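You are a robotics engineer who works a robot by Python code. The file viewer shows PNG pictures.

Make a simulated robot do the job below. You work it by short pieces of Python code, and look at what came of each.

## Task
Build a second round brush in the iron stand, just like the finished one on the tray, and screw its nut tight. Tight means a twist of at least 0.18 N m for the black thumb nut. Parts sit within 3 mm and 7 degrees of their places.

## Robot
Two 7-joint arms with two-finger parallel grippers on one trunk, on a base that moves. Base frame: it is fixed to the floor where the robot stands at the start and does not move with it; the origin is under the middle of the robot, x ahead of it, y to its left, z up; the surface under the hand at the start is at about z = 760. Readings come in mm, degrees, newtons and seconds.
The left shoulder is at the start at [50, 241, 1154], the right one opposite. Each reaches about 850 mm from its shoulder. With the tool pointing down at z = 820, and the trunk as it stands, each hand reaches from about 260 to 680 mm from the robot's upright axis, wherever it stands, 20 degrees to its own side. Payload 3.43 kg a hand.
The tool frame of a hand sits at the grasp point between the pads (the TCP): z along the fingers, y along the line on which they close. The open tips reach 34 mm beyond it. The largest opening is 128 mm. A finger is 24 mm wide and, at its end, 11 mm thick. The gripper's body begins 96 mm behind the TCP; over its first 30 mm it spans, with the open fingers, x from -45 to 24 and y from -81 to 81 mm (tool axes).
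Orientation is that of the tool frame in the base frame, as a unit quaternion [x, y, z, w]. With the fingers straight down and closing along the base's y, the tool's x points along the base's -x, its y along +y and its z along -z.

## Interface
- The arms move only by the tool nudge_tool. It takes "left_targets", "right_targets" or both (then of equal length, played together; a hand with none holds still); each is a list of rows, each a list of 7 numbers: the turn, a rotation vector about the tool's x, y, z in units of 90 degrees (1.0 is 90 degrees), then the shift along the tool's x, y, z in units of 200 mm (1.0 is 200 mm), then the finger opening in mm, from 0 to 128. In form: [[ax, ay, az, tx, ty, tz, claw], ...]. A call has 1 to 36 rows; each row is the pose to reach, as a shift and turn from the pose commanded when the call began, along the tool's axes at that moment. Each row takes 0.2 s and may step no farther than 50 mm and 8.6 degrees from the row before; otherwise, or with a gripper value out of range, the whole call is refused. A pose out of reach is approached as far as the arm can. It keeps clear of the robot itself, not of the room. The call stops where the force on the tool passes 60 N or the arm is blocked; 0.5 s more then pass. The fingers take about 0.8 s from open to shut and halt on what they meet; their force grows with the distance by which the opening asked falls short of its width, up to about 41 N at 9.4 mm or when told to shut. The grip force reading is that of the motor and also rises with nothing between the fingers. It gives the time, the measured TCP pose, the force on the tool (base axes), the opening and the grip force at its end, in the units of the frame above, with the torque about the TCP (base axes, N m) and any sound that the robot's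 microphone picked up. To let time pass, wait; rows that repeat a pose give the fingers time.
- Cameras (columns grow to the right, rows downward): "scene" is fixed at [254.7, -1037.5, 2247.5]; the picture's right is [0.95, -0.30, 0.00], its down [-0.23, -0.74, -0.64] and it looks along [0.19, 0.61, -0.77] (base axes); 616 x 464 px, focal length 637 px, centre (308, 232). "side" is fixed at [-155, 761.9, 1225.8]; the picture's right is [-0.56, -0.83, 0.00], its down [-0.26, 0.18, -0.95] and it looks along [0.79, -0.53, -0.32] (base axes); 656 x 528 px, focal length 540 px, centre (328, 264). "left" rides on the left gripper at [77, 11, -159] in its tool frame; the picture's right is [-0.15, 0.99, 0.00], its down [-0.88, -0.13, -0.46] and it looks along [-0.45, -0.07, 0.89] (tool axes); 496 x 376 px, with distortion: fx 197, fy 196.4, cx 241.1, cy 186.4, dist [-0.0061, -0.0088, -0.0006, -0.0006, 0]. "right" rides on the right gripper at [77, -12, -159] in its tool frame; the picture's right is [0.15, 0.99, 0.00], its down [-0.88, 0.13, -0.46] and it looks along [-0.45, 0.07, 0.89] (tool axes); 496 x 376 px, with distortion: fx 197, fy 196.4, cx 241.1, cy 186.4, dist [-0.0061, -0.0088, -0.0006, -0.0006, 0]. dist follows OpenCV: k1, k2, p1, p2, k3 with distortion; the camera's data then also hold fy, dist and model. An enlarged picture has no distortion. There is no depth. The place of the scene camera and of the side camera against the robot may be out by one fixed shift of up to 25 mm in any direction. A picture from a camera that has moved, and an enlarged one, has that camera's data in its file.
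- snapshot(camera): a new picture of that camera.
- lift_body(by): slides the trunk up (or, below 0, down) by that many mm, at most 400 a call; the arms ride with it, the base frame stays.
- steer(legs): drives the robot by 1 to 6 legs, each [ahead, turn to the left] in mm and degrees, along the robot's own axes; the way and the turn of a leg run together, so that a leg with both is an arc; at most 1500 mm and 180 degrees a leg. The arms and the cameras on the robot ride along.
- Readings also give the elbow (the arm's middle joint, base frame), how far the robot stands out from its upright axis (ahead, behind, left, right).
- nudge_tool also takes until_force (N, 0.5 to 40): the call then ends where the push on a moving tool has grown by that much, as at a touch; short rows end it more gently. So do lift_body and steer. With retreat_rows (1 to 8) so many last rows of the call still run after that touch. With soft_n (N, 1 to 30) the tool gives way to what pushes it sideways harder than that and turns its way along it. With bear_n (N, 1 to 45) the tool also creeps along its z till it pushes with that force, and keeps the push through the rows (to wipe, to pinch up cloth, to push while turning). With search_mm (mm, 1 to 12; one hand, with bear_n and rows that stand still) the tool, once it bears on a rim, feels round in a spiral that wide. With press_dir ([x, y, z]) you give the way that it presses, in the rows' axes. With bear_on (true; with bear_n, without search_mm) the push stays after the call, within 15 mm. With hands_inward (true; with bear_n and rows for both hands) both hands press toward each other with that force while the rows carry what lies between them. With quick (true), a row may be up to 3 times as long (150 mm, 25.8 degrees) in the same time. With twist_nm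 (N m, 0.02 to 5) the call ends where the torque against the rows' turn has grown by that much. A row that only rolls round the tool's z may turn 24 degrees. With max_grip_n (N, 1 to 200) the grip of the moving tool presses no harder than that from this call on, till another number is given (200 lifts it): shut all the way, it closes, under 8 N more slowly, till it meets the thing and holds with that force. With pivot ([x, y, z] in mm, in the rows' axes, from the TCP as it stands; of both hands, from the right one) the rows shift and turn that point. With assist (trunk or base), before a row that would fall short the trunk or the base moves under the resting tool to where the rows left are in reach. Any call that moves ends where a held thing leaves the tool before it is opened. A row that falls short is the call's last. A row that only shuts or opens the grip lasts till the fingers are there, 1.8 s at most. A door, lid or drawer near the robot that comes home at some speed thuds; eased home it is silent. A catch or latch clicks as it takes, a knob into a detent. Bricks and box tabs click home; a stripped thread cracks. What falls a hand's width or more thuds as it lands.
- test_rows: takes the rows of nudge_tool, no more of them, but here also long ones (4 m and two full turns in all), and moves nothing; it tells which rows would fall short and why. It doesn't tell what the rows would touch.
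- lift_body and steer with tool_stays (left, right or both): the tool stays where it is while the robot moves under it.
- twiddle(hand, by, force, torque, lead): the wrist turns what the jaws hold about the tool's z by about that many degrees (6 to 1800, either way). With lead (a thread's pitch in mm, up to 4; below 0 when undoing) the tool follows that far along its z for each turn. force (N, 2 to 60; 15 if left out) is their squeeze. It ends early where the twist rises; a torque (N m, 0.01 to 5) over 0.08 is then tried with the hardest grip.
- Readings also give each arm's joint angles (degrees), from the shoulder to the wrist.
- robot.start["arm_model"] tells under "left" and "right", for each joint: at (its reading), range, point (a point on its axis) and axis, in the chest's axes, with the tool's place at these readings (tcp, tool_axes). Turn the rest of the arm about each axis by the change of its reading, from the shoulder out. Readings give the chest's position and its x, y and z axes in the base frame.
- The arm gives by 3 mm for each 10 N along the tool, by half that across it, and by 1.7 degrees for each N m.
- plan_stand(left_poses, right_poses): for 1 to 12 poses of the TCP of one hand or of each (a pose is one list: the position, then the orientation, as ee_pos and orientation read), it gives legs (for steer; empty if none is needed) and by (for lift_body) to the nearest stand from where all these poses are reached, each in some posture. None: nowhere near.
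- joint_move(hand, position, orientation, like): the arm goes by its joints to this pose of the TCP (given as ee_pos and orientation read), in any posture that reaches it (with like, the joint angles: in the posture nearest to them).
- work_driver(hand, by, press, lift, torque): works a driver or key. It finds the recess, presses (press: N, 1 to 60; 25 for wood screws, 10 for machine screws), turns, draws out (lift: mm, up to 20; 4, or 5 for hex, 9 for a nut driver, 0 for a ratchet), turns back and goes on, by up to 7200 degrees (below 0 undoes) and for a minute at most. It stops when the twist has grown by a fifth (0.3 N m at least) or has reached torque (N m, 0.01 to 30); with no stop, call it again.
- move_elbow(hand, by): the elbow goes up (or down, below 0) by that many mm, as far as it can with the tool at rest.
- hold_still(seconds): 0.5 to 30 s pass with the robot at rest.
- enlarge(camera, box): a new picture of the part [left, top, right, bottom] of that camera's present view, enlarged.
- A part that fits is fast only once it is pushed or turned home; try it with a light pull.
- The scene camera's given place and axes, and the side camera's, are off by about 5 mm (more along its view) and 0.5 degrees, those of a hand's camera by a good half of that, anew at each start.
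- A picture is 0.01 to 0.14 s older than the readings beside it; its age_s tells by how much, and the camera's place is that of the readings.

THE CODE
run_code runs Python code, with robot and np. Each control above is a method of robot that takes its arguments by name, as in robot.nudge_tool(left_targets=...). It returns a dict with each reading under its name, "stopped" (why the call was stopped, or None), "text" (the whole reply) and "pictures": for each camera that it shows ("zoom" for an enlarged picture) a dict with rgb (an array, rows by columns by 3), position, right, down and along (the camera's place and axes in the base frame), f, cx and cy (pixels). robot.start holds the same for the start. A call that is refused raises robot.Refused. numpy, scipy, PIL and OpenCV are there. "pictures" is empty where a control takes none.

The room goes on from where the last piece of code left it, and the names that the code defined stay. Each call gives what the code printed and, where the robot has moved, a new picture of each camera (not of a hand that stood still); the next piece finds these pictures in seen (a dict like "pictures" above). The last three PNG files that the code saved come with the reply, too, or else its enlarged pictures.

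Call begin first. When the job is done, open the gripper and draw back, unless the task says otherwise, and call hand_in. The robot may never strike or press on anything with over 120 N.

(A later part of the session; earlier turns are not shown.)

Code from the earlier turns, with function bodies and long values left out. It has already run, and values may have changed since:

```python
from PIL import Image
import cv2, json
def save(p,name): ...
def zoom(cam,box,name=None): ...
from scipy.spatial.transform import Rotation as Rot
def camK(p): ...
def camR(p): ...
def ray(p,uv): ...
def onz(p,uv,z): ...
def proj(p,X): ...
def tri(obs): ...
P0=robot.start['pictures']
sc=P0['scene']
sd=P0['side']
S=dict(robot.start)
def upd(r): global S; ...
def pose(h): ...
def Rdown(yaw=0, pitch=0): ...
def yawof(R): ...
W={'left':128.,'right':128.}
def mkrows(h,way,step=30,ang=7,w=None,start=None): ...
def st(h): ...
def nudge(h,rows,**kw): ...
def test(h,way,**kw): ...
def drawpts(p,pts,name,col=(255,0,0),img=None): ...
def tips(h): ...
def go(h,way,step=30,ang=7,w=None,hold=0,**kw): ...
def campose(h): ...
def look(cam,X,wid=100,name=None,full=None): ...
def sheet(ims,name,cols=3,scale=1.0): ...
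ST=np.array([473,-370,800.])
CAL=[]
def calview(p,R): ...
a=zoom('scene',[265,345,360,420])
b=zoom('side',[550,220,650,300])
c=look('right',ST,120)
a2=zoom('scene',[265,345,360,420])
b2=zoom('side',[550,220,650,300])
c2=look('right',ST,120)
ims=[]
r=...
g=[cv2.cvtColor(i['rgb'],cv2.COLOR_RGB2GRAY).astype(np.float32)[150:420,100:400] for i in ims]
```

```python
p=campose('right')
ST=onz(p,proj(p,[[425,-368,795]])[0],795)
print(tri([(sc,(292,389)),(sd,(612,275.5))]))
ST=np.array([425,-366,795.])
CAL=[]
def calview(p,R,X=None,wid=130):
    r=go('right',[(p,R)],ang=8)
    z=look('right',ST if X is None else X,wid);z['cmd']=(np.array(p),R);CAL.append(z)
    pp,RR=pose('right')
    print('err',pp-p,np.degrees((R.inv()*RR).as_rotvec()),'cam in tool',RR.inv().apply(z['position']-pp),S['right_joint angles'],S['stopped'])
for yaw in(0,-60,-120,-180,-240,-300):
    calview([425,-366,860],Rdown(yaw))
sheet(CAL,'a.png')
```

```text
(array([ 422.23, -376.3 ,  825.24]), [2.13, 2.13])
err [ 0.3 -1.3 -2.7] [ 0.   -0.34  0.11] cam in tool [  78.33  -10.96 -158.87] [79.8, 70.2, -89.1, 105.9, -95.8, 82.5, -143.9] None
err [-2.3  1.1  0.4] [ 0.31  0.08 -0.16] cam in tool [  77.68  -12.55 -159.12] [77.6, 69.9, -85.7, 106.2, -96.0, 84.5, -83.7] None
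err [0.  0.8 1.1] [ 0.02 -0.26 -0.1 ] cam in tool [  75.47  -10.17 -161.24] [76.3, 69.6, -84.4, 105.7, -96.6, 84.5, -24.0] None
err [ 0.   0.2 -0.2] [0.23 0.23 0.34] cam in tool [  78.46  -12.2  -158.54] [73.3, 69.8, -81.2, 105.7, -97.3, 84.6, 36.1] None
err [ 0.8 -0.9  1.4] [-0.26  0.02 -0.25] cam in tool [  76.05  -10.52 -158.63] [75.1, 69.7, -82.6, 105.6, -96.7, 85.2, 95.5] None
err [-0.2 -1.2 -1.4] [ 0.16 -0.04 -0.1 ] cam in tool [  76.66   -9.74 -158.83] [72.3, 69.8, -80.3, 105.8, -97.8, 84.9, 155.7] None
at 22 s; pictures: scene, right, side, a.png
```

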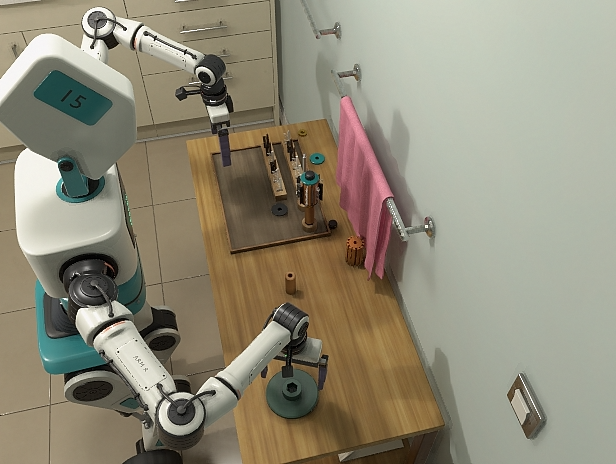

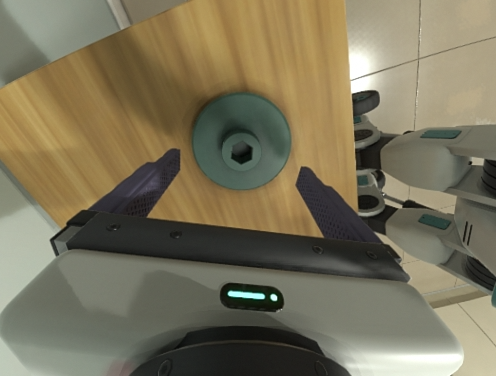

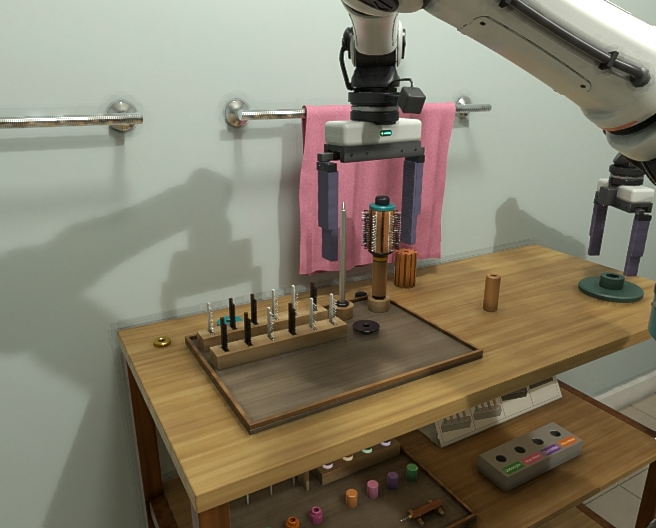

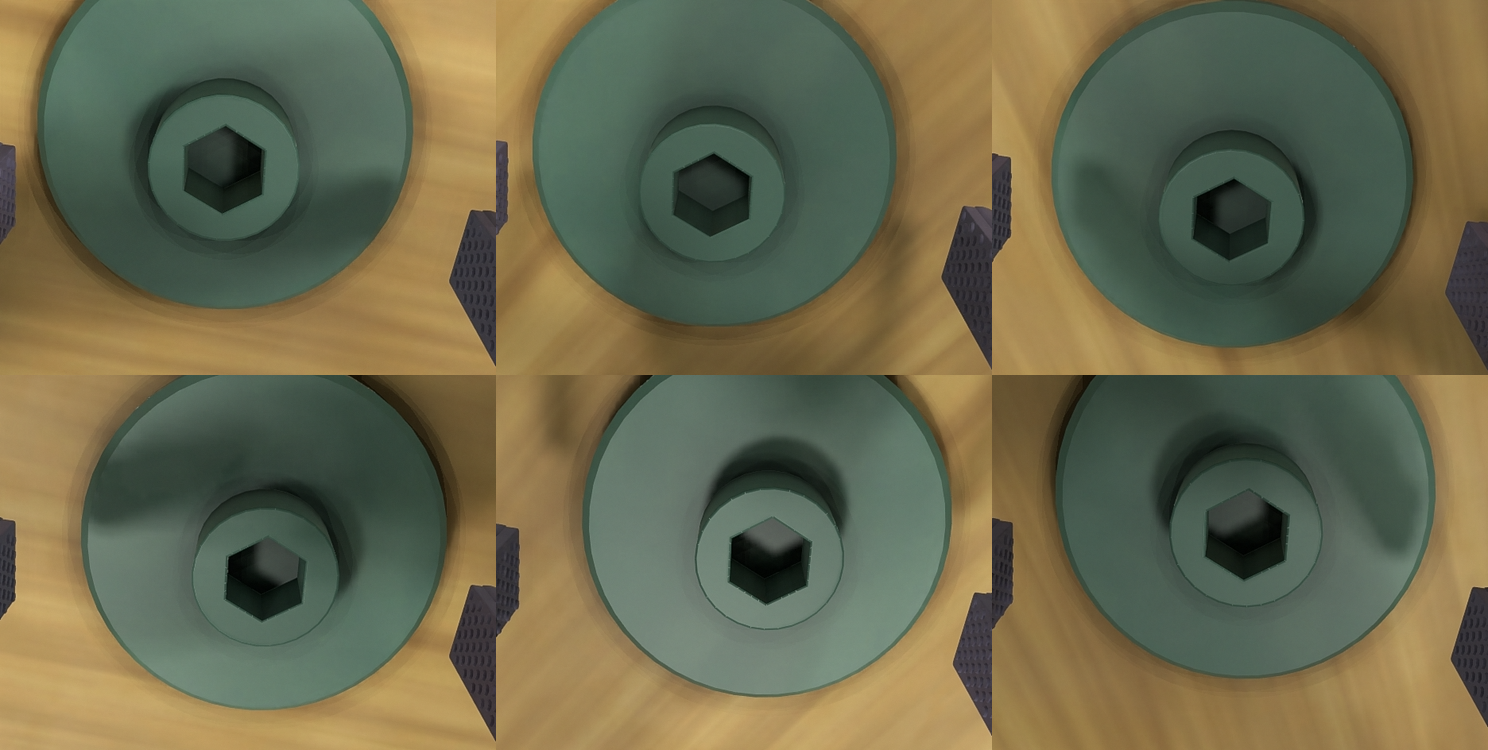

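```python
from scipy.optimize import least_squares
from scipy.ndimage import map_coordinates, gaussian_filter
def aimpose(X,R,d):  # tool pose that puts X on the tool axis, d beyond the TCP
    return np.array(X)-R.apply([0,0,d])
for R,d in [(Rdown(-240,25),75),(Rdown(-180,-20),70),(Rdown(-120,0),160),(Rdown(-60,0)*Rot.from_euler('x',20,degrees=True),80),(Rdown(-10,0)*Rot.from_euler('x',-20,degrees=True),80),(Rdown(-10,30),70)]:
    calview(aimpose(ST,R,d),R)
sheet(CAL[6:],'a.png')
Rs=Rot.concatenate([z['R'].inv()*Rot.from_matrix(camR(z).T) for z in CAL])
print(Rs.mean().as_matrix().T.round(4).tolist(), np.degrees((Rs.mean().inv()*Rs).as_rotvec()).std(0))
print(np.mean([z['R'].inv().apply(z['position']-z['tcp']) for z in CAL],0))
```

```text
err [-0.95  2.25 -0.27] [ 0.1  -0.31 -0.43] cam in tool [  76.9    -9.56 -160.11] [68.9, 64.3, -74.6, 75.2, -74.0, 92.9, 69.1] None
err [ 1.74 -0.9   1.52] [-0.38 -0.08  0.17] cam in tool [  76.23  -13.07 -158.58] [62.4, 85.3, -77.5, 127.0, -115.9, 65.4, 47.3] None
err [-0.6  1.2  0.2] [-0.11  0.2  -0.26] cam in tool [  76.68  -11.16 -158.76] [80.1, 70.1, -72.4, 107.2, -90.8, 98.6, -23.7] None
err [-1.6  -1.58 -3.08] [0.33 0.03 0.36] cam in tool [  77.69  -10.15 -160.4 ] [77.0, 49.5, -83.4, 83.9, -96.3, 106.1, -85.2] None
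err [2.25 0.25 0.22] [-0.13 -0.18 -0.13] cam in tool [  77.32  -11.78 -159.71] [65.5, 80.0, -74.2, 97.8, -76.7, 73.3, -156.5] None
err [-0.33  2.62 -0.32] [-0.1   0.24  0.23] cam in tool [  78.96  -13.03 -158.77] [57.0, 87.8, -80.9, 136.4, -137.9, 62.4, -107.8] None
[[0.1459, 0.9893, 0.0004], [-0.8806, 0.1301, -0.4556], [-0.4507, 0.0661, 0.8902]] [0.09 0.06 0.07]
[  77.2   -11.24 -159.3 ]
at 34 s; pictures: scene, right, side, a.png
```

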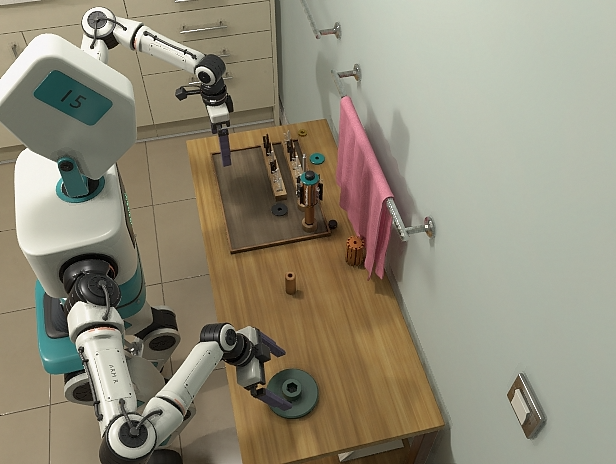

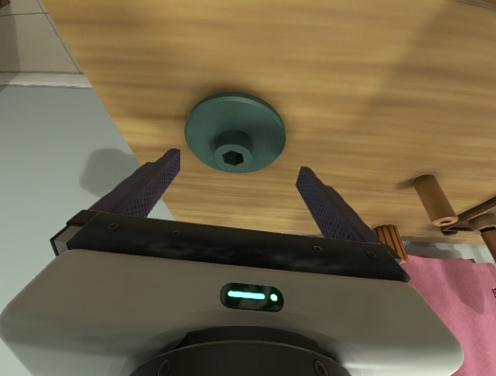

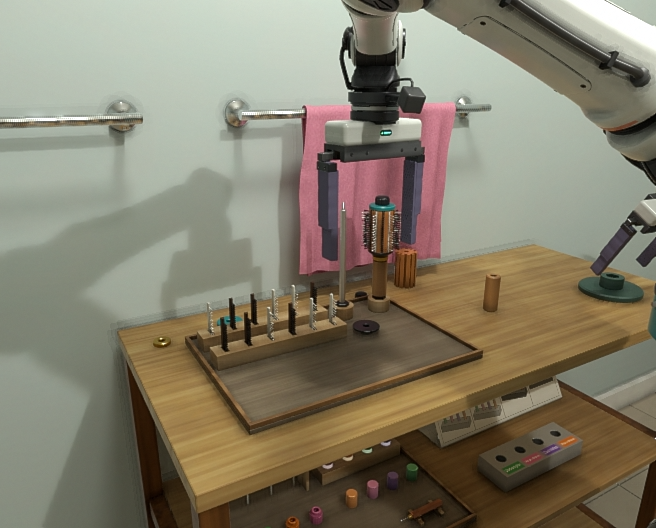

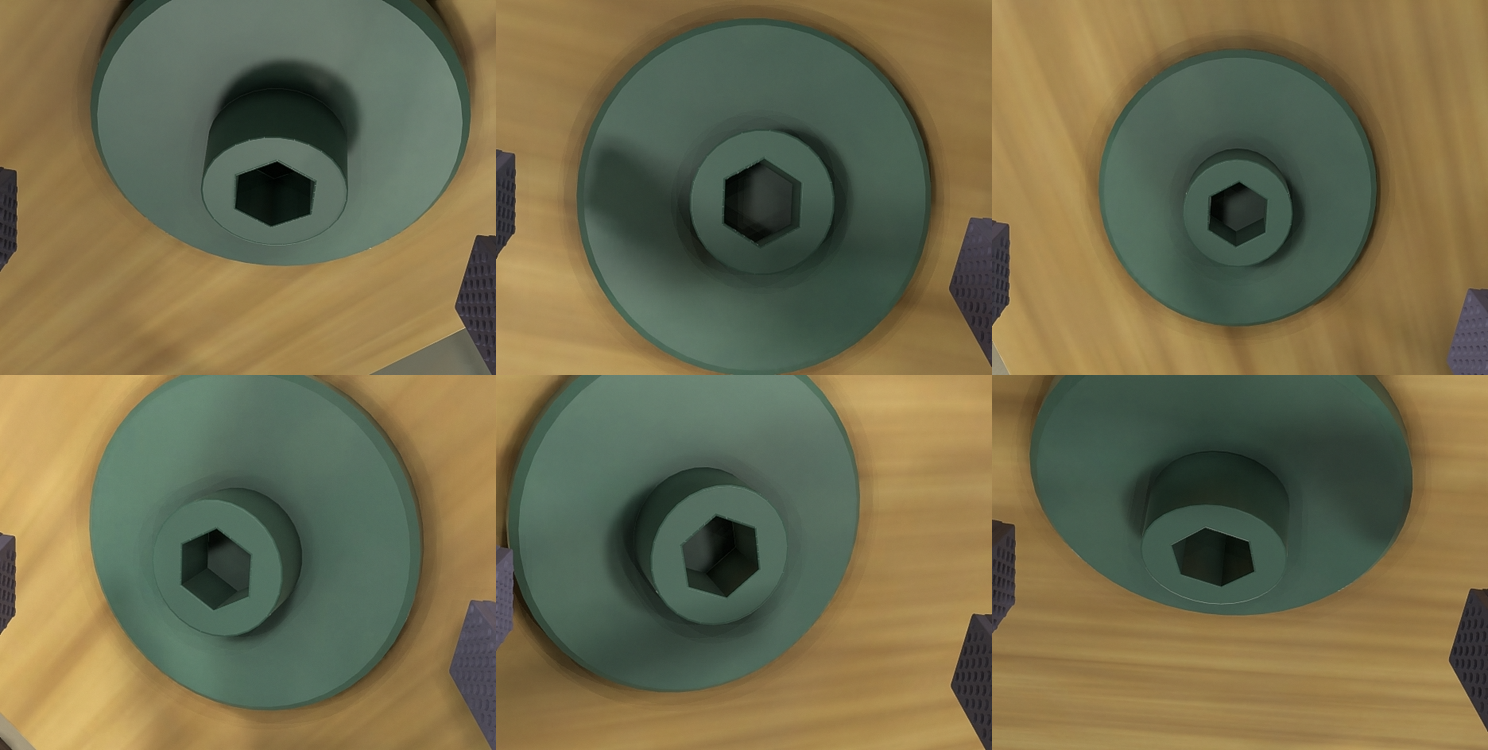

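```python
CORR={'right':np.zeros(6),'left':np.zeros(6)}
def fix(p,c=None):
    # corrected copy of a hand picture; c: shift (mm) and turn (deg) in camera axes
    if c is None: c=CORR[p['hand']]
    q=dict(p);Rc=camR(p).T;u,_,vt=np.linalg.svd(Rc);Rc=u@vt
    q['position']=np.array(p['position'])+Rc@c[:3]
    Rn=Rc@Rot.from_rotvec(np.radians(c[3:6])).as_matrix()
    q['right'],q['down'],q['along']=Rn[:,0],Rn[:,1],Rn[:,2];return q
def edges(p,P,P2,rng=4,sign=0,chan=None,sig=0.8,minmag=1.5):
    # P: model points; P2: points a little further along the curve. normal = tangent turned by 90 deg in the picture
    key='_g%s_%s'%(sig,chan is not None)
    im=p['rgb'].astype(np.float32)
    im=im if chan is None else (im@np.array(chan,np.float32))[...,None]
    im=cv2.GaussianBlur(im,(0,0),sig).reshape(im.shape)
    a=proj(p,P);b=proj(p,P2);t=b-a;t/=np.linalg.norm(t,axis=1)[:,None];n=np.c_[t[:,1],-t[:,0]]
    s=np.arange(-rng-1,rng+1.01,0.25)
    prof=0
    for k in(-1,0,1):
        xy=a[:,None,:]+n[:,None,:]*s[None,:,None]+k*t[:,None,:]
        prof=prof+np.stack([map_coordinates(im[...,c],[xy[...,1],xy[...,0]],order=1,mode='nearest') for c in range(im.shape[2])],-1)/3
    g=(prof[:,4:]-prof[:,:-4]);sm=s[2:-2]
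    g=np.linalg.norm(g,axis=2)/np.sqrt(g.shape[2]) if sign==0 else sign*g.mean(2)
    i=g.argmax(1);mag=g.max(1);off=np.zeros(len(a))
    for k in range(len(a)):
        lo,hi=max(i[k]-4,0),min(i[k]+5,len(sm));w=np.maximum(g[k,lo:hi]-0.6*mag[k],0)+1e-9;off[k]=(w*sm[lo:hi]).sum()/w.sum()
    H,Wd=im.shape[:2]
    ok=(mag>minmag)&(np.abs(off)<rng+0.2)&(a[:,0]>rng+2)&(a[:,0]<Wd-rng-2)&(a[:,1]>rng+2)&(a[:,1]<H-rng-2)
    return a+n*off[:,None],n,ok,mag
def hexpts(c,af,yaw,n=8,eps=0):
    Rr=af/np.sqrt(3);V=np.array([[Rr*np.cos(np.radians(yaw+60*k)),Rr*np.sin(np.radians(yaw+60*k)),0] for k in range(7)])
    s=np.linspace(0.15,0.85,n)+eps
    return np.concatenate([V[k]+(V[k+1]-V[k])*s[:,None] for k in range(6)])+np.array(c)
def circ(c,r,n=48,eps=0,a0=0,a1=360):
    a=np.radians(np.linspace(a0,a1,n,endpoint=False))+eps
    return np.c_[r*np.cos(a),r*np.sin(a),0*a]+np.array(c)
def overlay(p,pts,col=(255,0,0),im=None,rad=1):
    im=p['rgb'].copy() if im is None else im
    for u,v in proj(p,pts):
        if abs(u)<5000 and abs(v)<5000: cv2.circle(im,(int(round(u*16)),int(round(v*16))),int(rad*12),col,-1,cv2.LINE_AA,4)
    return im
for z in CAL: z['hand']='right'
cen=np.array([(224.3,169.3),(216,194.3),(239.8,219.5),(265,203),(274.3,184.8),(254.5,158.7),(275,194),(266,202),(246,214),(216,193),(224,181),(221,181)])
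def f(x): return np.r_[np.concatenate([proj(fix(z,x[3:]),x[:3])[0]-c for z,c in zip(CAL,cen)]),x[3:6]/3*0.5,x[6:]/0.3*0.5]
s=least_squares(f,np.r_[ST,np.zeros(6)]);print(s.x,s.fun[:24].reshape(-1,2).T)
c0=fix(CAL[0],s.x[3:]);V=np.array([onz(c0,uv,s.x[2]) for uv in[(226,125),(265,148),(264,193),(222,213),(184,191),(185,146)]])-s.x[:3]
print(np.linalg.norm(V,axis=1),np.degrees(np.arctan2(V[:,1],V[:,0]))%60)
x0=s.x
```

```text
[ 419.25 -374.06  799.52    3.63    4.4   -21.02    0.08   -0.6    -0.43] [[-2.03  2.31 -2.02  1.22  0.8  -1.31 -3.5   2.58 -1.05 -0.42  3.21  0.14]
 [ 0.57  0.91 -3.55  4.41 -2.67  1.41 -2.87  3.08  0.49 -0.07 -2.56  0.93]]
[15.16 15.98 16.12 15.35 15.   14.55] [3.14 6.54 8.49 7.36 8.37 4.73]
at 34 s; pictures: none, as the robot has not moved
```

```python
def T(p,R): M=np.eye(4);M[:3,:3]=R.as_matrix();M[:3,3]=p;return M
def unT(M): return M[:3,3].copy(),Rot.from_matrix(M[:3,:3])
def d6(x): return T(x[:3],Rot.from_rotvec(np.radians(x[3:6])))
def to6(M): p,R=unT(M);return np.r_[p,np.degrees(R.as_rotvec())]
inv=np.linalg.inv
AM=robot.start['arm_model']
def FK(h,q,chest,axes=np.eye(3)):
    m=AM[h];M=np.eye(4)
    for k in range(7):
        a=np.array(m['axis'][k]);a/=np.linalg.norm(a);Rk=Rot.from_rotvec(a*np.radians(q[k]-m['at'][k]));pk=np.array(m['point'][k])
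        M=M@T(pk-Rk.apply(pk),Rk)
    return T(chest,Rot.from_matrix(np.array(axes).T))@M@T(m['tcp'],Rot.from_matrix(np.array(m['tool_axes']).T))
CT={'right':T([77,-11.5,-159],Rs.mean())}
# refine hex centres per view
def withpose(p,M):
    q=dict(p);q['position']=M[:3,3];q['right'],q['down'],q['along']=M[:3,0],M[:3,1],M[:3,2];return q
def camT(p): return T(p['position'],Rot.from_matrix(camR(p).T))
OBS=[]
for z,c in zip(CAL,cen):
    q=fix(z,x0[3:]);x=np.r_[onz(q,c,x0[2])[:2],26.6,6.5]
    for it in range(3):
        m,n,ok,mag=edges(q,hexpts([x[0],x[1],x0[2]],x[2],x[3]),hexpts([x[0],x[1],x0[2]],x[2],x[3],eps=0.01),rng=3 if it==0 else 2)
        s=least_squares(lambda y:((proj(q,hexpts([y[0],y[1],x0[2]],y[2],y[3]))-m)*n).sum(1)[ok],x,loss='soft_l1',f_scale=0.3);x=s.x
    OBS.append((m,n,ok));print(x,ok.sum(),s.fun.std())
meas=[T([472.3,-368.9,860.1],Rot.from_quat([0.001,1,0,0]))]+[T(z['tcp'],z['R']) for z in CAL]
chain=[meas[0]]
for k,z in enumerate(CAL): chain.append(chain[-1]@inv(meas[k])@T(*z['cmd']))
src={'cam':[camT(z)@inv(CT['right']) for z in CAL],'read':meas[1:],'fk':[FK('right',z['q'],z['chest']) for z in CAL],'cmd':chain[1:]}
src['avg']=[a@d6(to6(inv(a)@b)/2) for a,b in zip(src['cam'],src['read'])]
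for k in ['read','fk','cmd']:
    D=np.array([np.r_[b[:3,3]-a[:3,3],to6(inv(a)@b)[3:]] for a,b in zip(src['cam'],src[k])]);print(k,'-cam',D.mean(0),D.std(0))
for k,Ms in src.items():
    def f(x):
        P=hexpts(x[:3],x[3],x[4])
        return np.r_[np.concatenate([((proj(withpose(z,M@CT['right']@d6(x[5:11])),P)-m)*n).sum(1)[ok] for z,M,(m,n,ok) in zip(CAL,Ms,OBS)]),x[5:8]/3*3,x[8:11]/0.3*3]
    s=least_squares(f,np.r_[x0[:3],26.6,6.5,np.zeros(6)]);print(k,s.x,s.fun[:-6].std())
```

```text
[ 419.39 -373.7    26.49    5.64] 48 0.34896031964476865
[ 418.54 -374.86   26.47    5.43] 48 0.24196314018548368
[ 419.05 -375.7    26.68    5.57] 48 0.3248437539279545
[ 420.13 -373.51   26.68    4.88] 48 0.47208729160268215
[ 418.78 -372.53   27.28    5.97] 48 0.5369211301635497
[ 419.   -373.94   27.      5.54] 48 0.6088792000398097
[ 417.43 -373.11   26.7     5.66] 48 0.3252869812447261
[ 419.93 -373.17   26.44    5.52] 48 0.42749676244292784
[ 419.42 -374.1    26.14    5.89] 48 0.44480514901708673
[ 419.44 -374.86   26.68    5.48] 48 0.16887135997249955
[ 420.53 -374.9    26.54    5.73] 48 0.32068404011044743
[ 419.9  -374.1    26.32    5.37] 48 0.2517896675090058
read -cam [ 0.57 -0.14 -0.18 -0.   -0.    0.  ] [0.97 1.07 0.8  0.06 0.09 0.07]
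fk -cam [ 0.33 -0.47  0.08  0.    0.04 -0.01] [1.04 0.71 0.7  0.05 0.05 0.05]
cmd -cam [ 1.98 -0.39  1.37  0.02  0.06  0.13] [0.93 0.83 1.24 0.12 0.14 0.16]
cam [ 419.39 -373.85  800.15   25.96    5.47    3.28    4.15  -15.36    0.26   -0.51   -0.34] 2.0887991682609024
read [ 420.14 -373.94  800.94   25.43    5.19    2.48    3.46  -11.15    0.18   -0.32    0.02] 2.0788236077653455
fk [ 420.08 -374.07  799.36   25.1     5.43    1.16    2.56   -6.39    0.31   -0.02   -0.1 ] 1.8860526847600287
cmd [ 421.73 -373.77  801.91   24.89    5.01    0.89    5.14   -5.45    0.82   -0.03    0.2 ] 2.0156744682408765
avg [ 419.82 -373.81  800.54   25.41    5.36    2.77    3.9   -10.5     0.34   -0.4    -0.17] 1.5537302590530757
at 34 s; pictures: none, as the robot has not moved
```

```python
def grip(h,w,n=1,**kw):
    return nudge(h,[[0,0,0,0,0,0,float(w)]]*n,**kw)
go('right',[([470,-250,900],Rdown(0))])
FT=[]
for w,box in [(128,[140,125,240,201]),(128,[250,140,350,216]),(50,[190,130,290,206]),(20,[200,135,282,197]),(0,[200,135,282,197])]:
    grip('right',w,2);z=zoom('right',box);z['w']=S['right_width'];z['hand']='right';FT.append(z);print(S['right_width'],S['right_grip_force'])
sheet(FT[:2],'a.png',cols=2,scale=1.5);sheet(FT[2:4],'b.png',cols=2,scale=1.5);sheet(FT[4:],'c.png',scale=1.5)
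```

```text
128.1 0.1
128.1 0.1
49.7 0.0
19.9 0.2
0.0 31.5
at 40 s; pictures: scene, right, side, a.png, b.png, c.png
```

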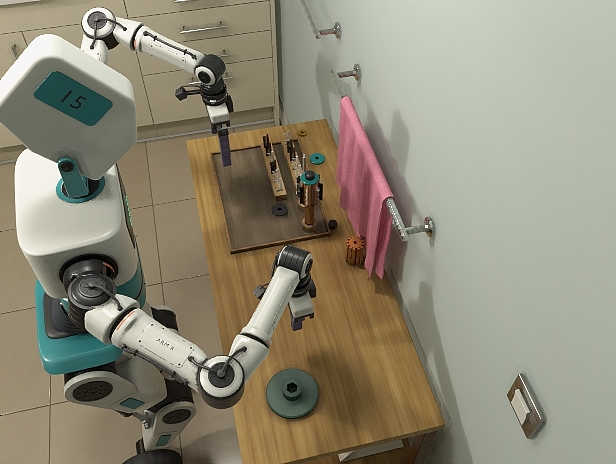

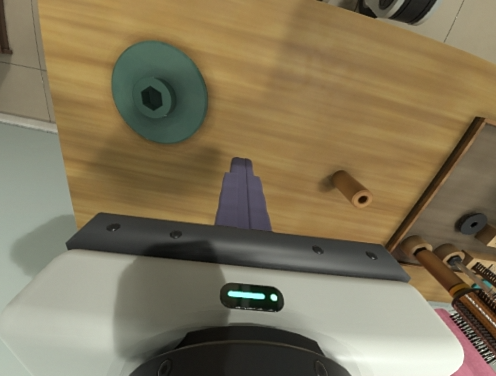

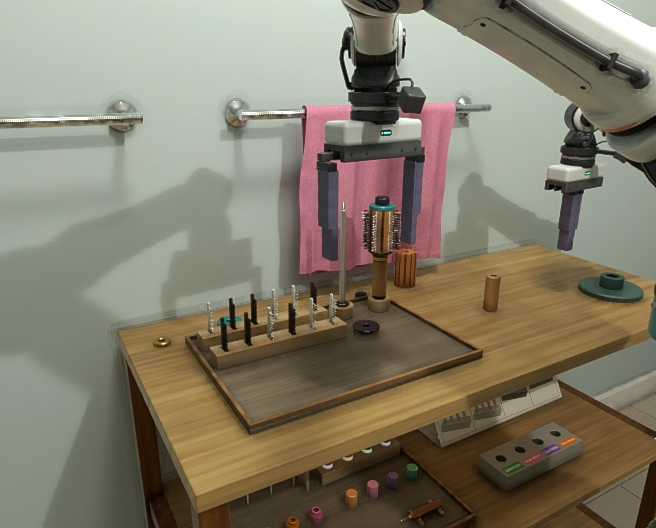

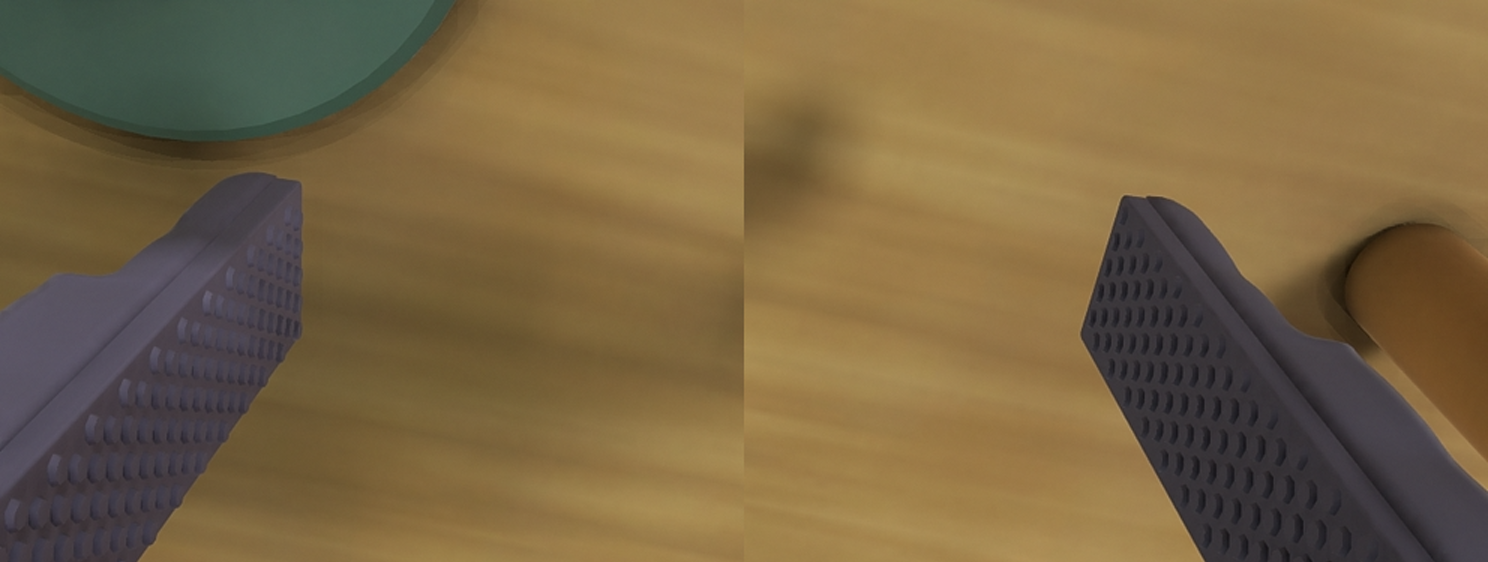

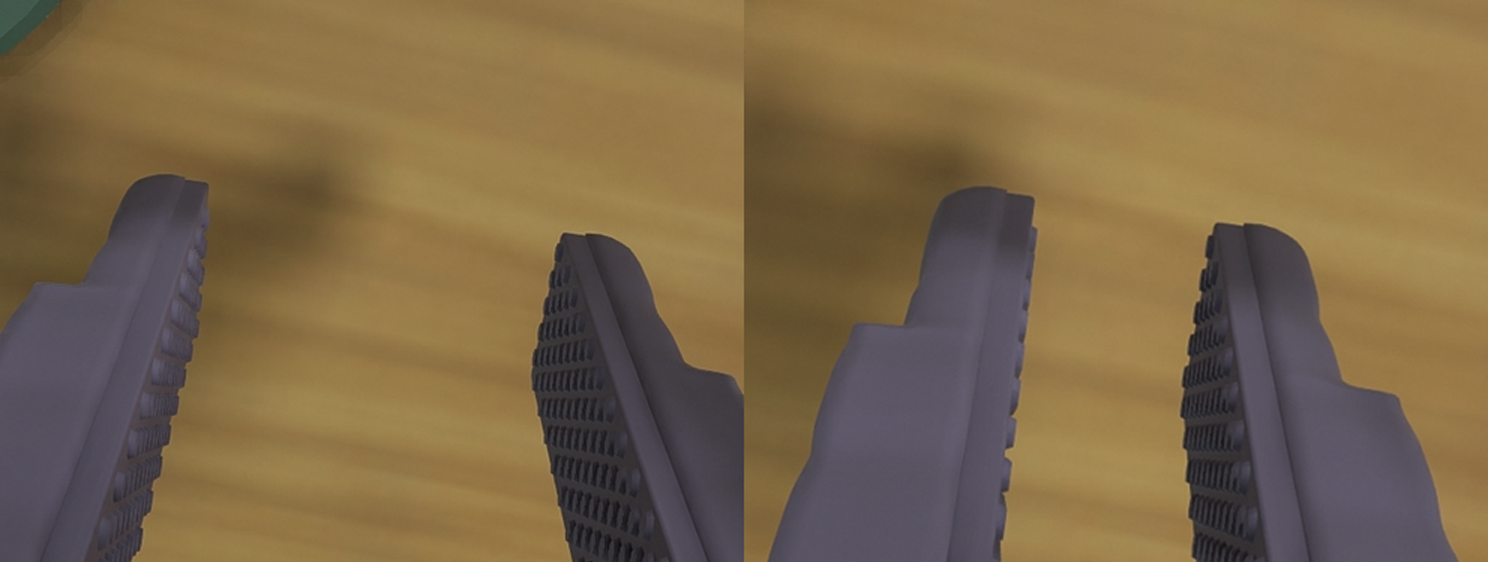

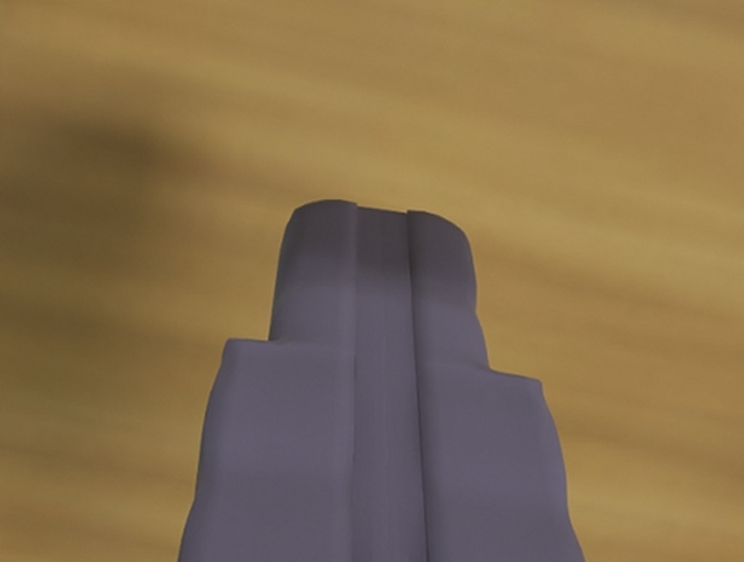

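```python
def us(u,v,s): return np.array([(u+0.5)/s-0.5,(v+0.5)/s-0.5])
FO=[(0,-1,1,(301,181)),(0,-1,-1,(301,335)),(1,1,1,(380,195)),(1,1,-1,(337,334)),(2,-1,1,(208,182)),(2,1,1,(563,233)),(2,1,-1,(533,370)),(3,-1,1,(290,196)),(3,1,1,(471,223)),(4,0,1,(382,208))]
def avgT(Ms):
    return T(np.mean([M[:3,3] for M in Ms],0),Rot.from_matrix(np.array([M[:3,:3] for M in Ms])).mean())
Mavg=[avgT([src[k][i] for k in('cam','read','fk')]) for i in range(12)]
def f(x):
    C=CT['right']@d6(x[5:11]);a,d,tz=x[11:14];N=x[14:].reshape(-1,6)
    P=hexpts(x[:3],x[3],x[4])
    r1=np.concatenate([((proj(withpose(z,M@d6(nn)@C),P)-m)*n).sum(1)[ok]/1.0 for z,M,(m,n,ok),nn in zip(CAL,Mavg,OBS,N)])
    r2=np.concatenate([(proj(withpose(FT[i],C),[sx*a,sy*(FT[i]['w']/2+d),tz])[0]-us(*uv,1.5))/1.0 for i,sy,sx,uv in FO])
    return np.r_[r2,r1,x[5:8]/3,x[8:11]/0.3,(a-11.5)/0.5,d/0.5,(tz-33.7)/0.4,(N/[.5,.5,.5,.05,.05,.05]).ravel()]
s=least_squares(f,np.r_[420,-374,800,25,5.4,np.zeros(6),11.5,0,34,np.zeros(72)]);print(s.x[:14],'\n',s.fun[:20],s.x[14:].reshape(-1,6).std(0))
print(np.sqrt(np.diag(inv(s.jac.T@s.jac)))[:14])
CE={'right':CT['right']@d6(s.x[5:11])};print(CE['right'].round(4))
ST=s.x[:3].copy();STaf,STyaw=s.x[3:5]
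```

```text
[ 420.01 -373.94  800.12   25.09    5.17    1.41    1.45   -7.01   -0.04   -0.14    0.12   11.52    0.79   33.71] 
 [-0.08  0.48 -0.44 -2.07  0.25 -0.54  0.88 -0.75  0.74  0.64 -0.77 -0.75 -0.92  2.68  0.18  0.24  0.3  -1.01 -0.56  0.64] [0.43 0.5  0.49 0.01 0.01 0.  ]
[0.16 0.16 0.44 0.08 0.27 0.59 0.67 0.68 0.16 0.15 0.08 0.09 0.12 0.36]
[[   0.14   -0.88   -0.45   79.09]
 [   0.99    0.13    0.06  -10.38]
 [   0.     -0.46    0.89 -165.9 ]
 [   0.      0.      0.      1.  ]]
at 40 s; pictures: none, as the robot has not moved
```

```python
CT['left']=avgT([inv(T(robot.start['left_ee_pos'],Rot.from_quat(robot.start['left_orientation'])))@camT(P0['left'])]);CT['left'][:3,3]=[77,11.3,-159]
CE['left']=CT['left'].copy()
def toolT(h,pic=None):
    Ms=[T(*pose(h)),FK(h,S[h+'_joint angles'],S['chest position'],S['chest axes'])]
    if pic is not None: Ms.append(camT(pic)@inv(CT[h]))
    return avgT(Ms)
FIXS={'scene':np.array([0,0,-25.]),'side':np.array([0,0,-25.])}
def see(cam,box=None):
    p=robot.snapshot(camera=cam)['pictures'][cam] if box is None else robot.enlarge(camera=cam,box=[int(round(b)) for b in box])['pictures']['zoom']
    if cam in CE:
        M=toolT(cam,p);q=withpose(p,M@CE[cam]);q['M']=M;q['hand']=cam;q['w']=S[cam+'_width'];q['rawT']=camT(p)
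    else:
        q=dict(p);q['position']=np.array(p['position'])+FIXS[cam]
    return q
def look(cam,X,wid=100,name=None):
    if cam in CE: p=withpose(P0[cam],toolT(cam)@CE[cam])
    else: p=dict(P0[cam]);p['position']=p['position']+FIXS[cam]
    u,v=proj(p,X)[0];H,Wd=p['rgb'].shape[:2];hh=wid*H/Wd
    l=min(max(u-wid/2,0),Wd-wid);t=min(max(v-hh/2,0),H-hh)
    z=see(cam,[l,t,l+wid,t+hh])
    if name: save(z,name)
    return z
def mkrows(h,way,step=30,ang=7,w=None,start=None):
    p0,R0=unT(toolT(h)) if start is None else start
    rows=[];pa,Ra=p0,R0
    for wp in way:
        pb=np.array(wp[0],float);Rb=wp[1] if len(wp)>1 and wp[1] is not None else Ra
        rv=(Ra.inv()*Rb).as_rotvec()
        n=max(1,int(np.ceil(max(np.linalg.norm(pb-pa)/step,np.degrees(np.linalg.norm(rv))/ang))))
        for i in range(1,n+1):
            s=i/n;p=pa+(pb-pa)*s;R=Ra*Rot.from_rotvec(rv*s)
            rows.append(list((R0.inv()*R).as_rotvec()/(np.pi/2))+list(R0.inv().apply(p-p0)/200)+[W[h] if w is None else w])
        pa,Ra=pb,Rb
    return [[float(x) for x in r] for r in rows]
HB=np.array([505,-80,835.]);BB=np.array([709,-30,845.]);NB=np.array([692,108,778.]);MB=np.array([627,113,997.]);RB=np.array([633,197,996.])
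grip('right',100,3)
go('right',[([505,-200,930],Rdown(0)),([505,-80,900],Rdown(0))]);st('right')
h1=look('right',HB,90)
print(test('right',[([600,-30,930],Rdown(0,30))]))
go('right',[([520,-80,930],Rdown(0)),([600,-30,930],Rdown(0,30))]);st('right')
b1=look('right',BB-[0,0,30],110);h2=look('right',HB-[0,0,20],110);n1=look('right',NB,90)
sheet([h1,b1,h2,n1],'a.png',cols=2,scale=1.4)
```

```text
right t44 [505.5 -80.  897.5] yaw 0.0 z [-0.008, -0.004, -1.0] w 100.0 g 0.0 F [-0.5, -0.5, -0.2] T [0.0, -0.01, 0.03] stop None
every row is in reach
right t46 [597.1 -25.1 933.6] yaw -0.0 z [0.502, 0.005, -0.865] w 100.0 g 0.1 F [-0.7, -1.1, -0.3] T [0.01, 0.01, 0.01] stop None
at 46 s; pictures: scene, right, side, a.png
```

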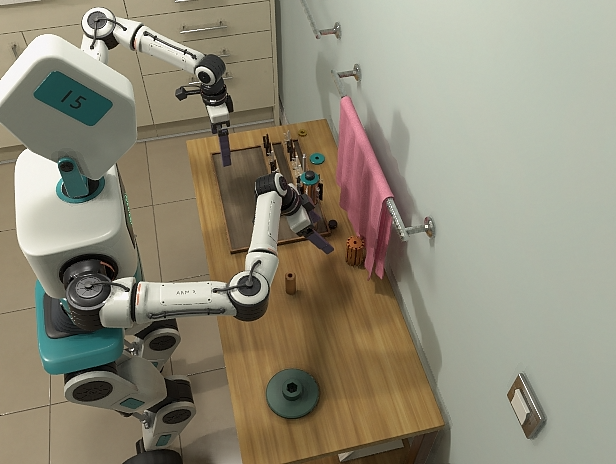

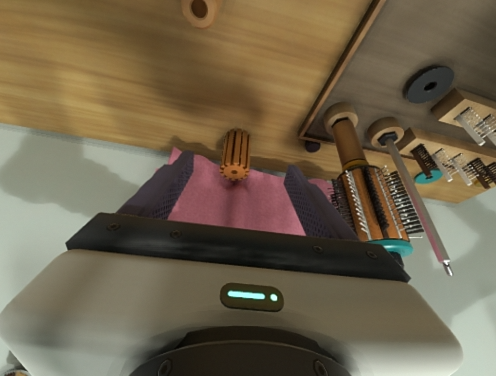

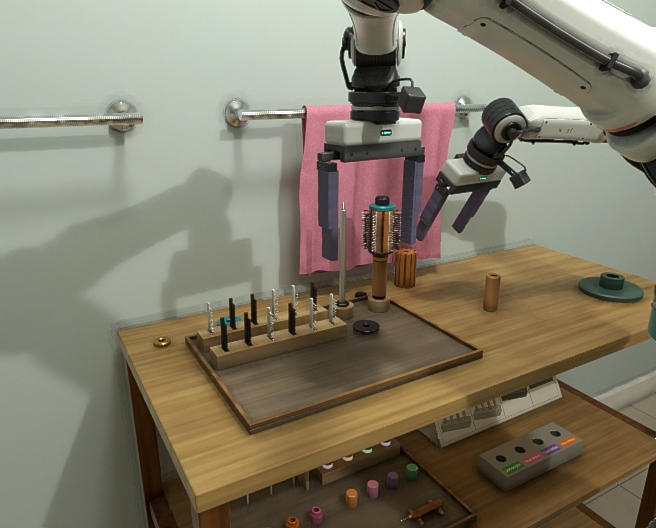

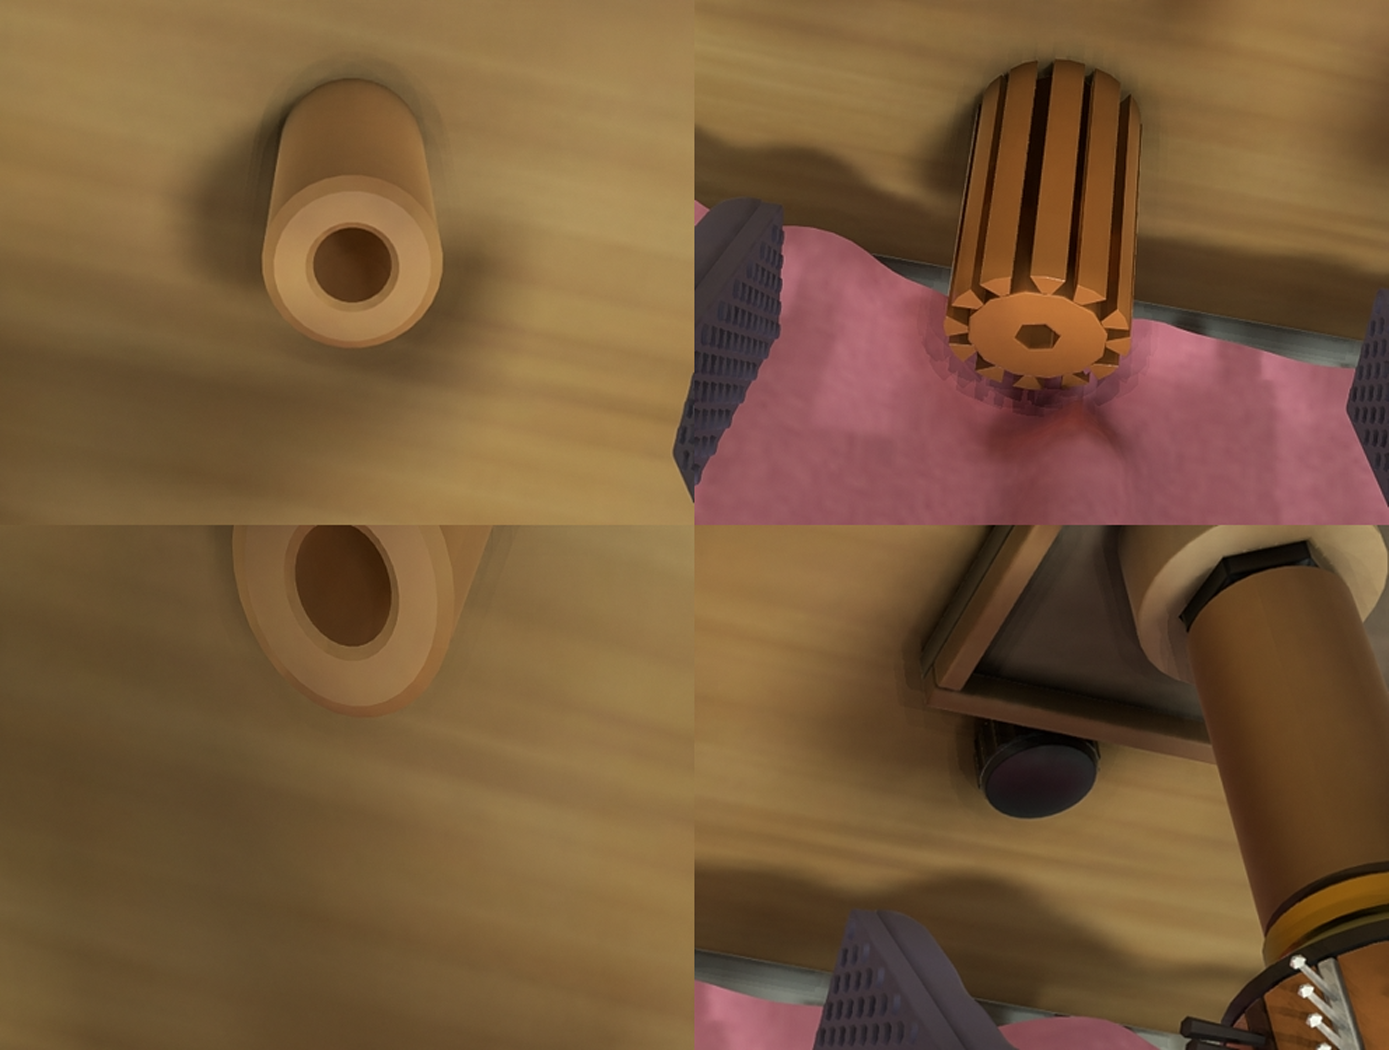

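```python
upd(robot.hold_still(seconds=1));st('right');print(S['chest position'],to6(toolT('right')))
m1=see('right',[315,95,425,180]);m2=see('right',[320,160,440,260]);m3=see('right',[350,100,470,290]);m4=see('right',[390,50,496,130])
sheet([m1,m2,m3,m4],'a.png',cols=2,scale=1.4)
```

```text
right t47 [597.  -25.3 933.5] yaw -0.0 z [0.502, 0.005, -0.865] w 100.0 g 0.2 F [-0.8, -0.2, 0.1] T [-0.03, 0.01, 0.0] stop None
[1.0, 0.1, 1158.4] [597.69 -25.89 933.31   0.12 149.85   0.43]
at 47 s; pictures: scene, side, a.png
```

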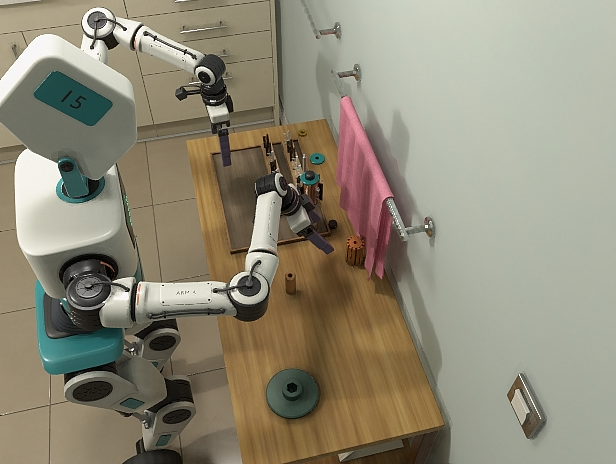

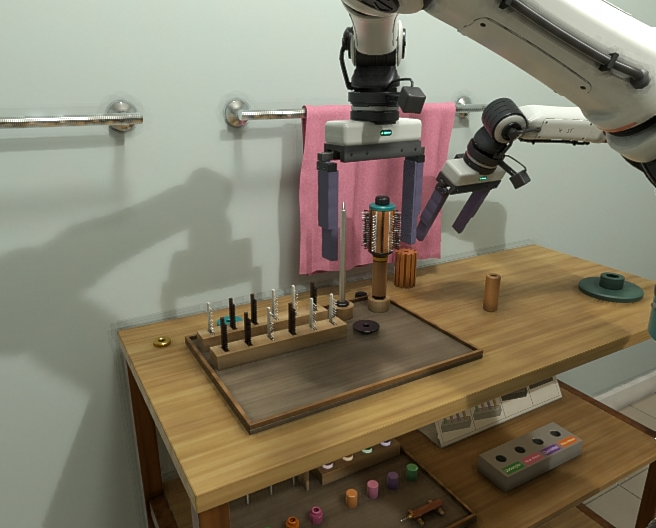

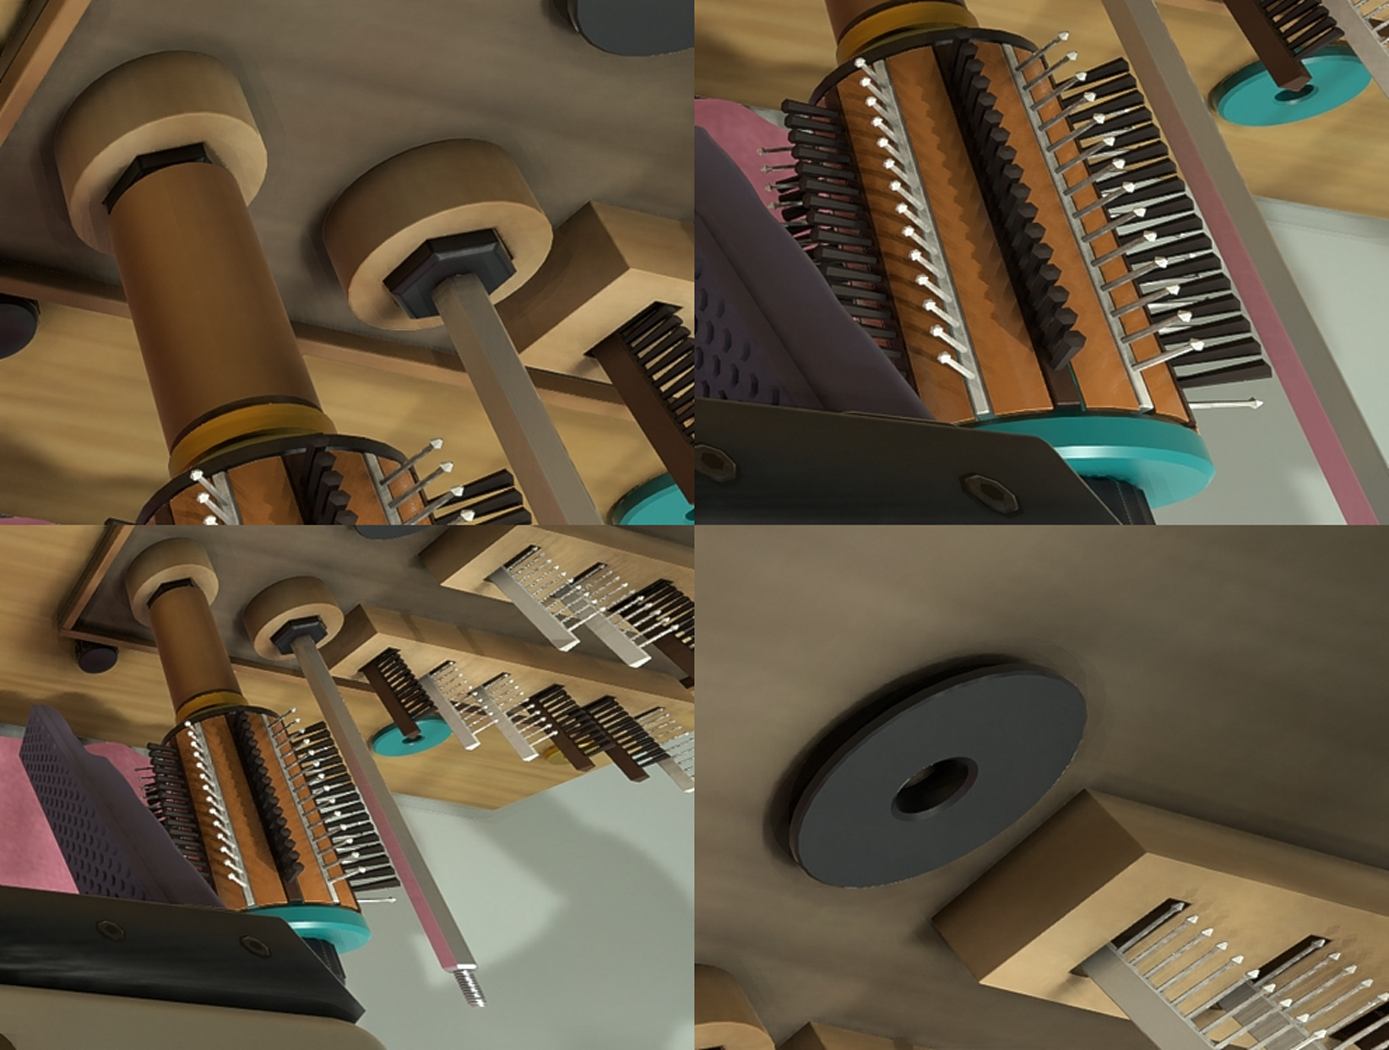

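```python
print(S['right_joint angles'])
def settle(h,p,R,tol=0.8,n=2):
    for i in range(n):
        pp,RR=unT(toolT(h))
        if np.linalg.norm(pp-p)<tol and np.degrees((RR.inv()*R).magnitude())<0.3: break
        go(h,[(p,R)])
go('right',[([520,-80,940],Rdown(0,10)),([420,-300,920],Rdown(0)),([420,-374,860],Rdown(0))],w=80);st('right')
z=look('right',ST,100);im=overlay(z,hexpts(ST,STaf,STyaw));Image.fromarray(im).save('a.png')
settle('right',np.array([420,-374,860]),Rdown(0));st('right')
```

```text
[83.4, 14.7, -84.9, 84.2, -124.9, 81.8, -109.5]
right t51 [ 420.6 -377.1  855.6] yaw 0.5 z [0.002, 0.006, -1.0] w 80.0 g 0.0 F [-0.1, 0.7, 0.9] T [0.01, 0.02, 0.03] stop None
right t52 [ 419.9 -373.2  860.5] yaw -0.2 z [0.002, -0.006, -1.0] w 80.0 g 0.0 F [-0.6, -1.0, -0.4] T [0.02, -0.01, 0.01] stop None
at 52 s; pictures: scene, right, side, a.png
```

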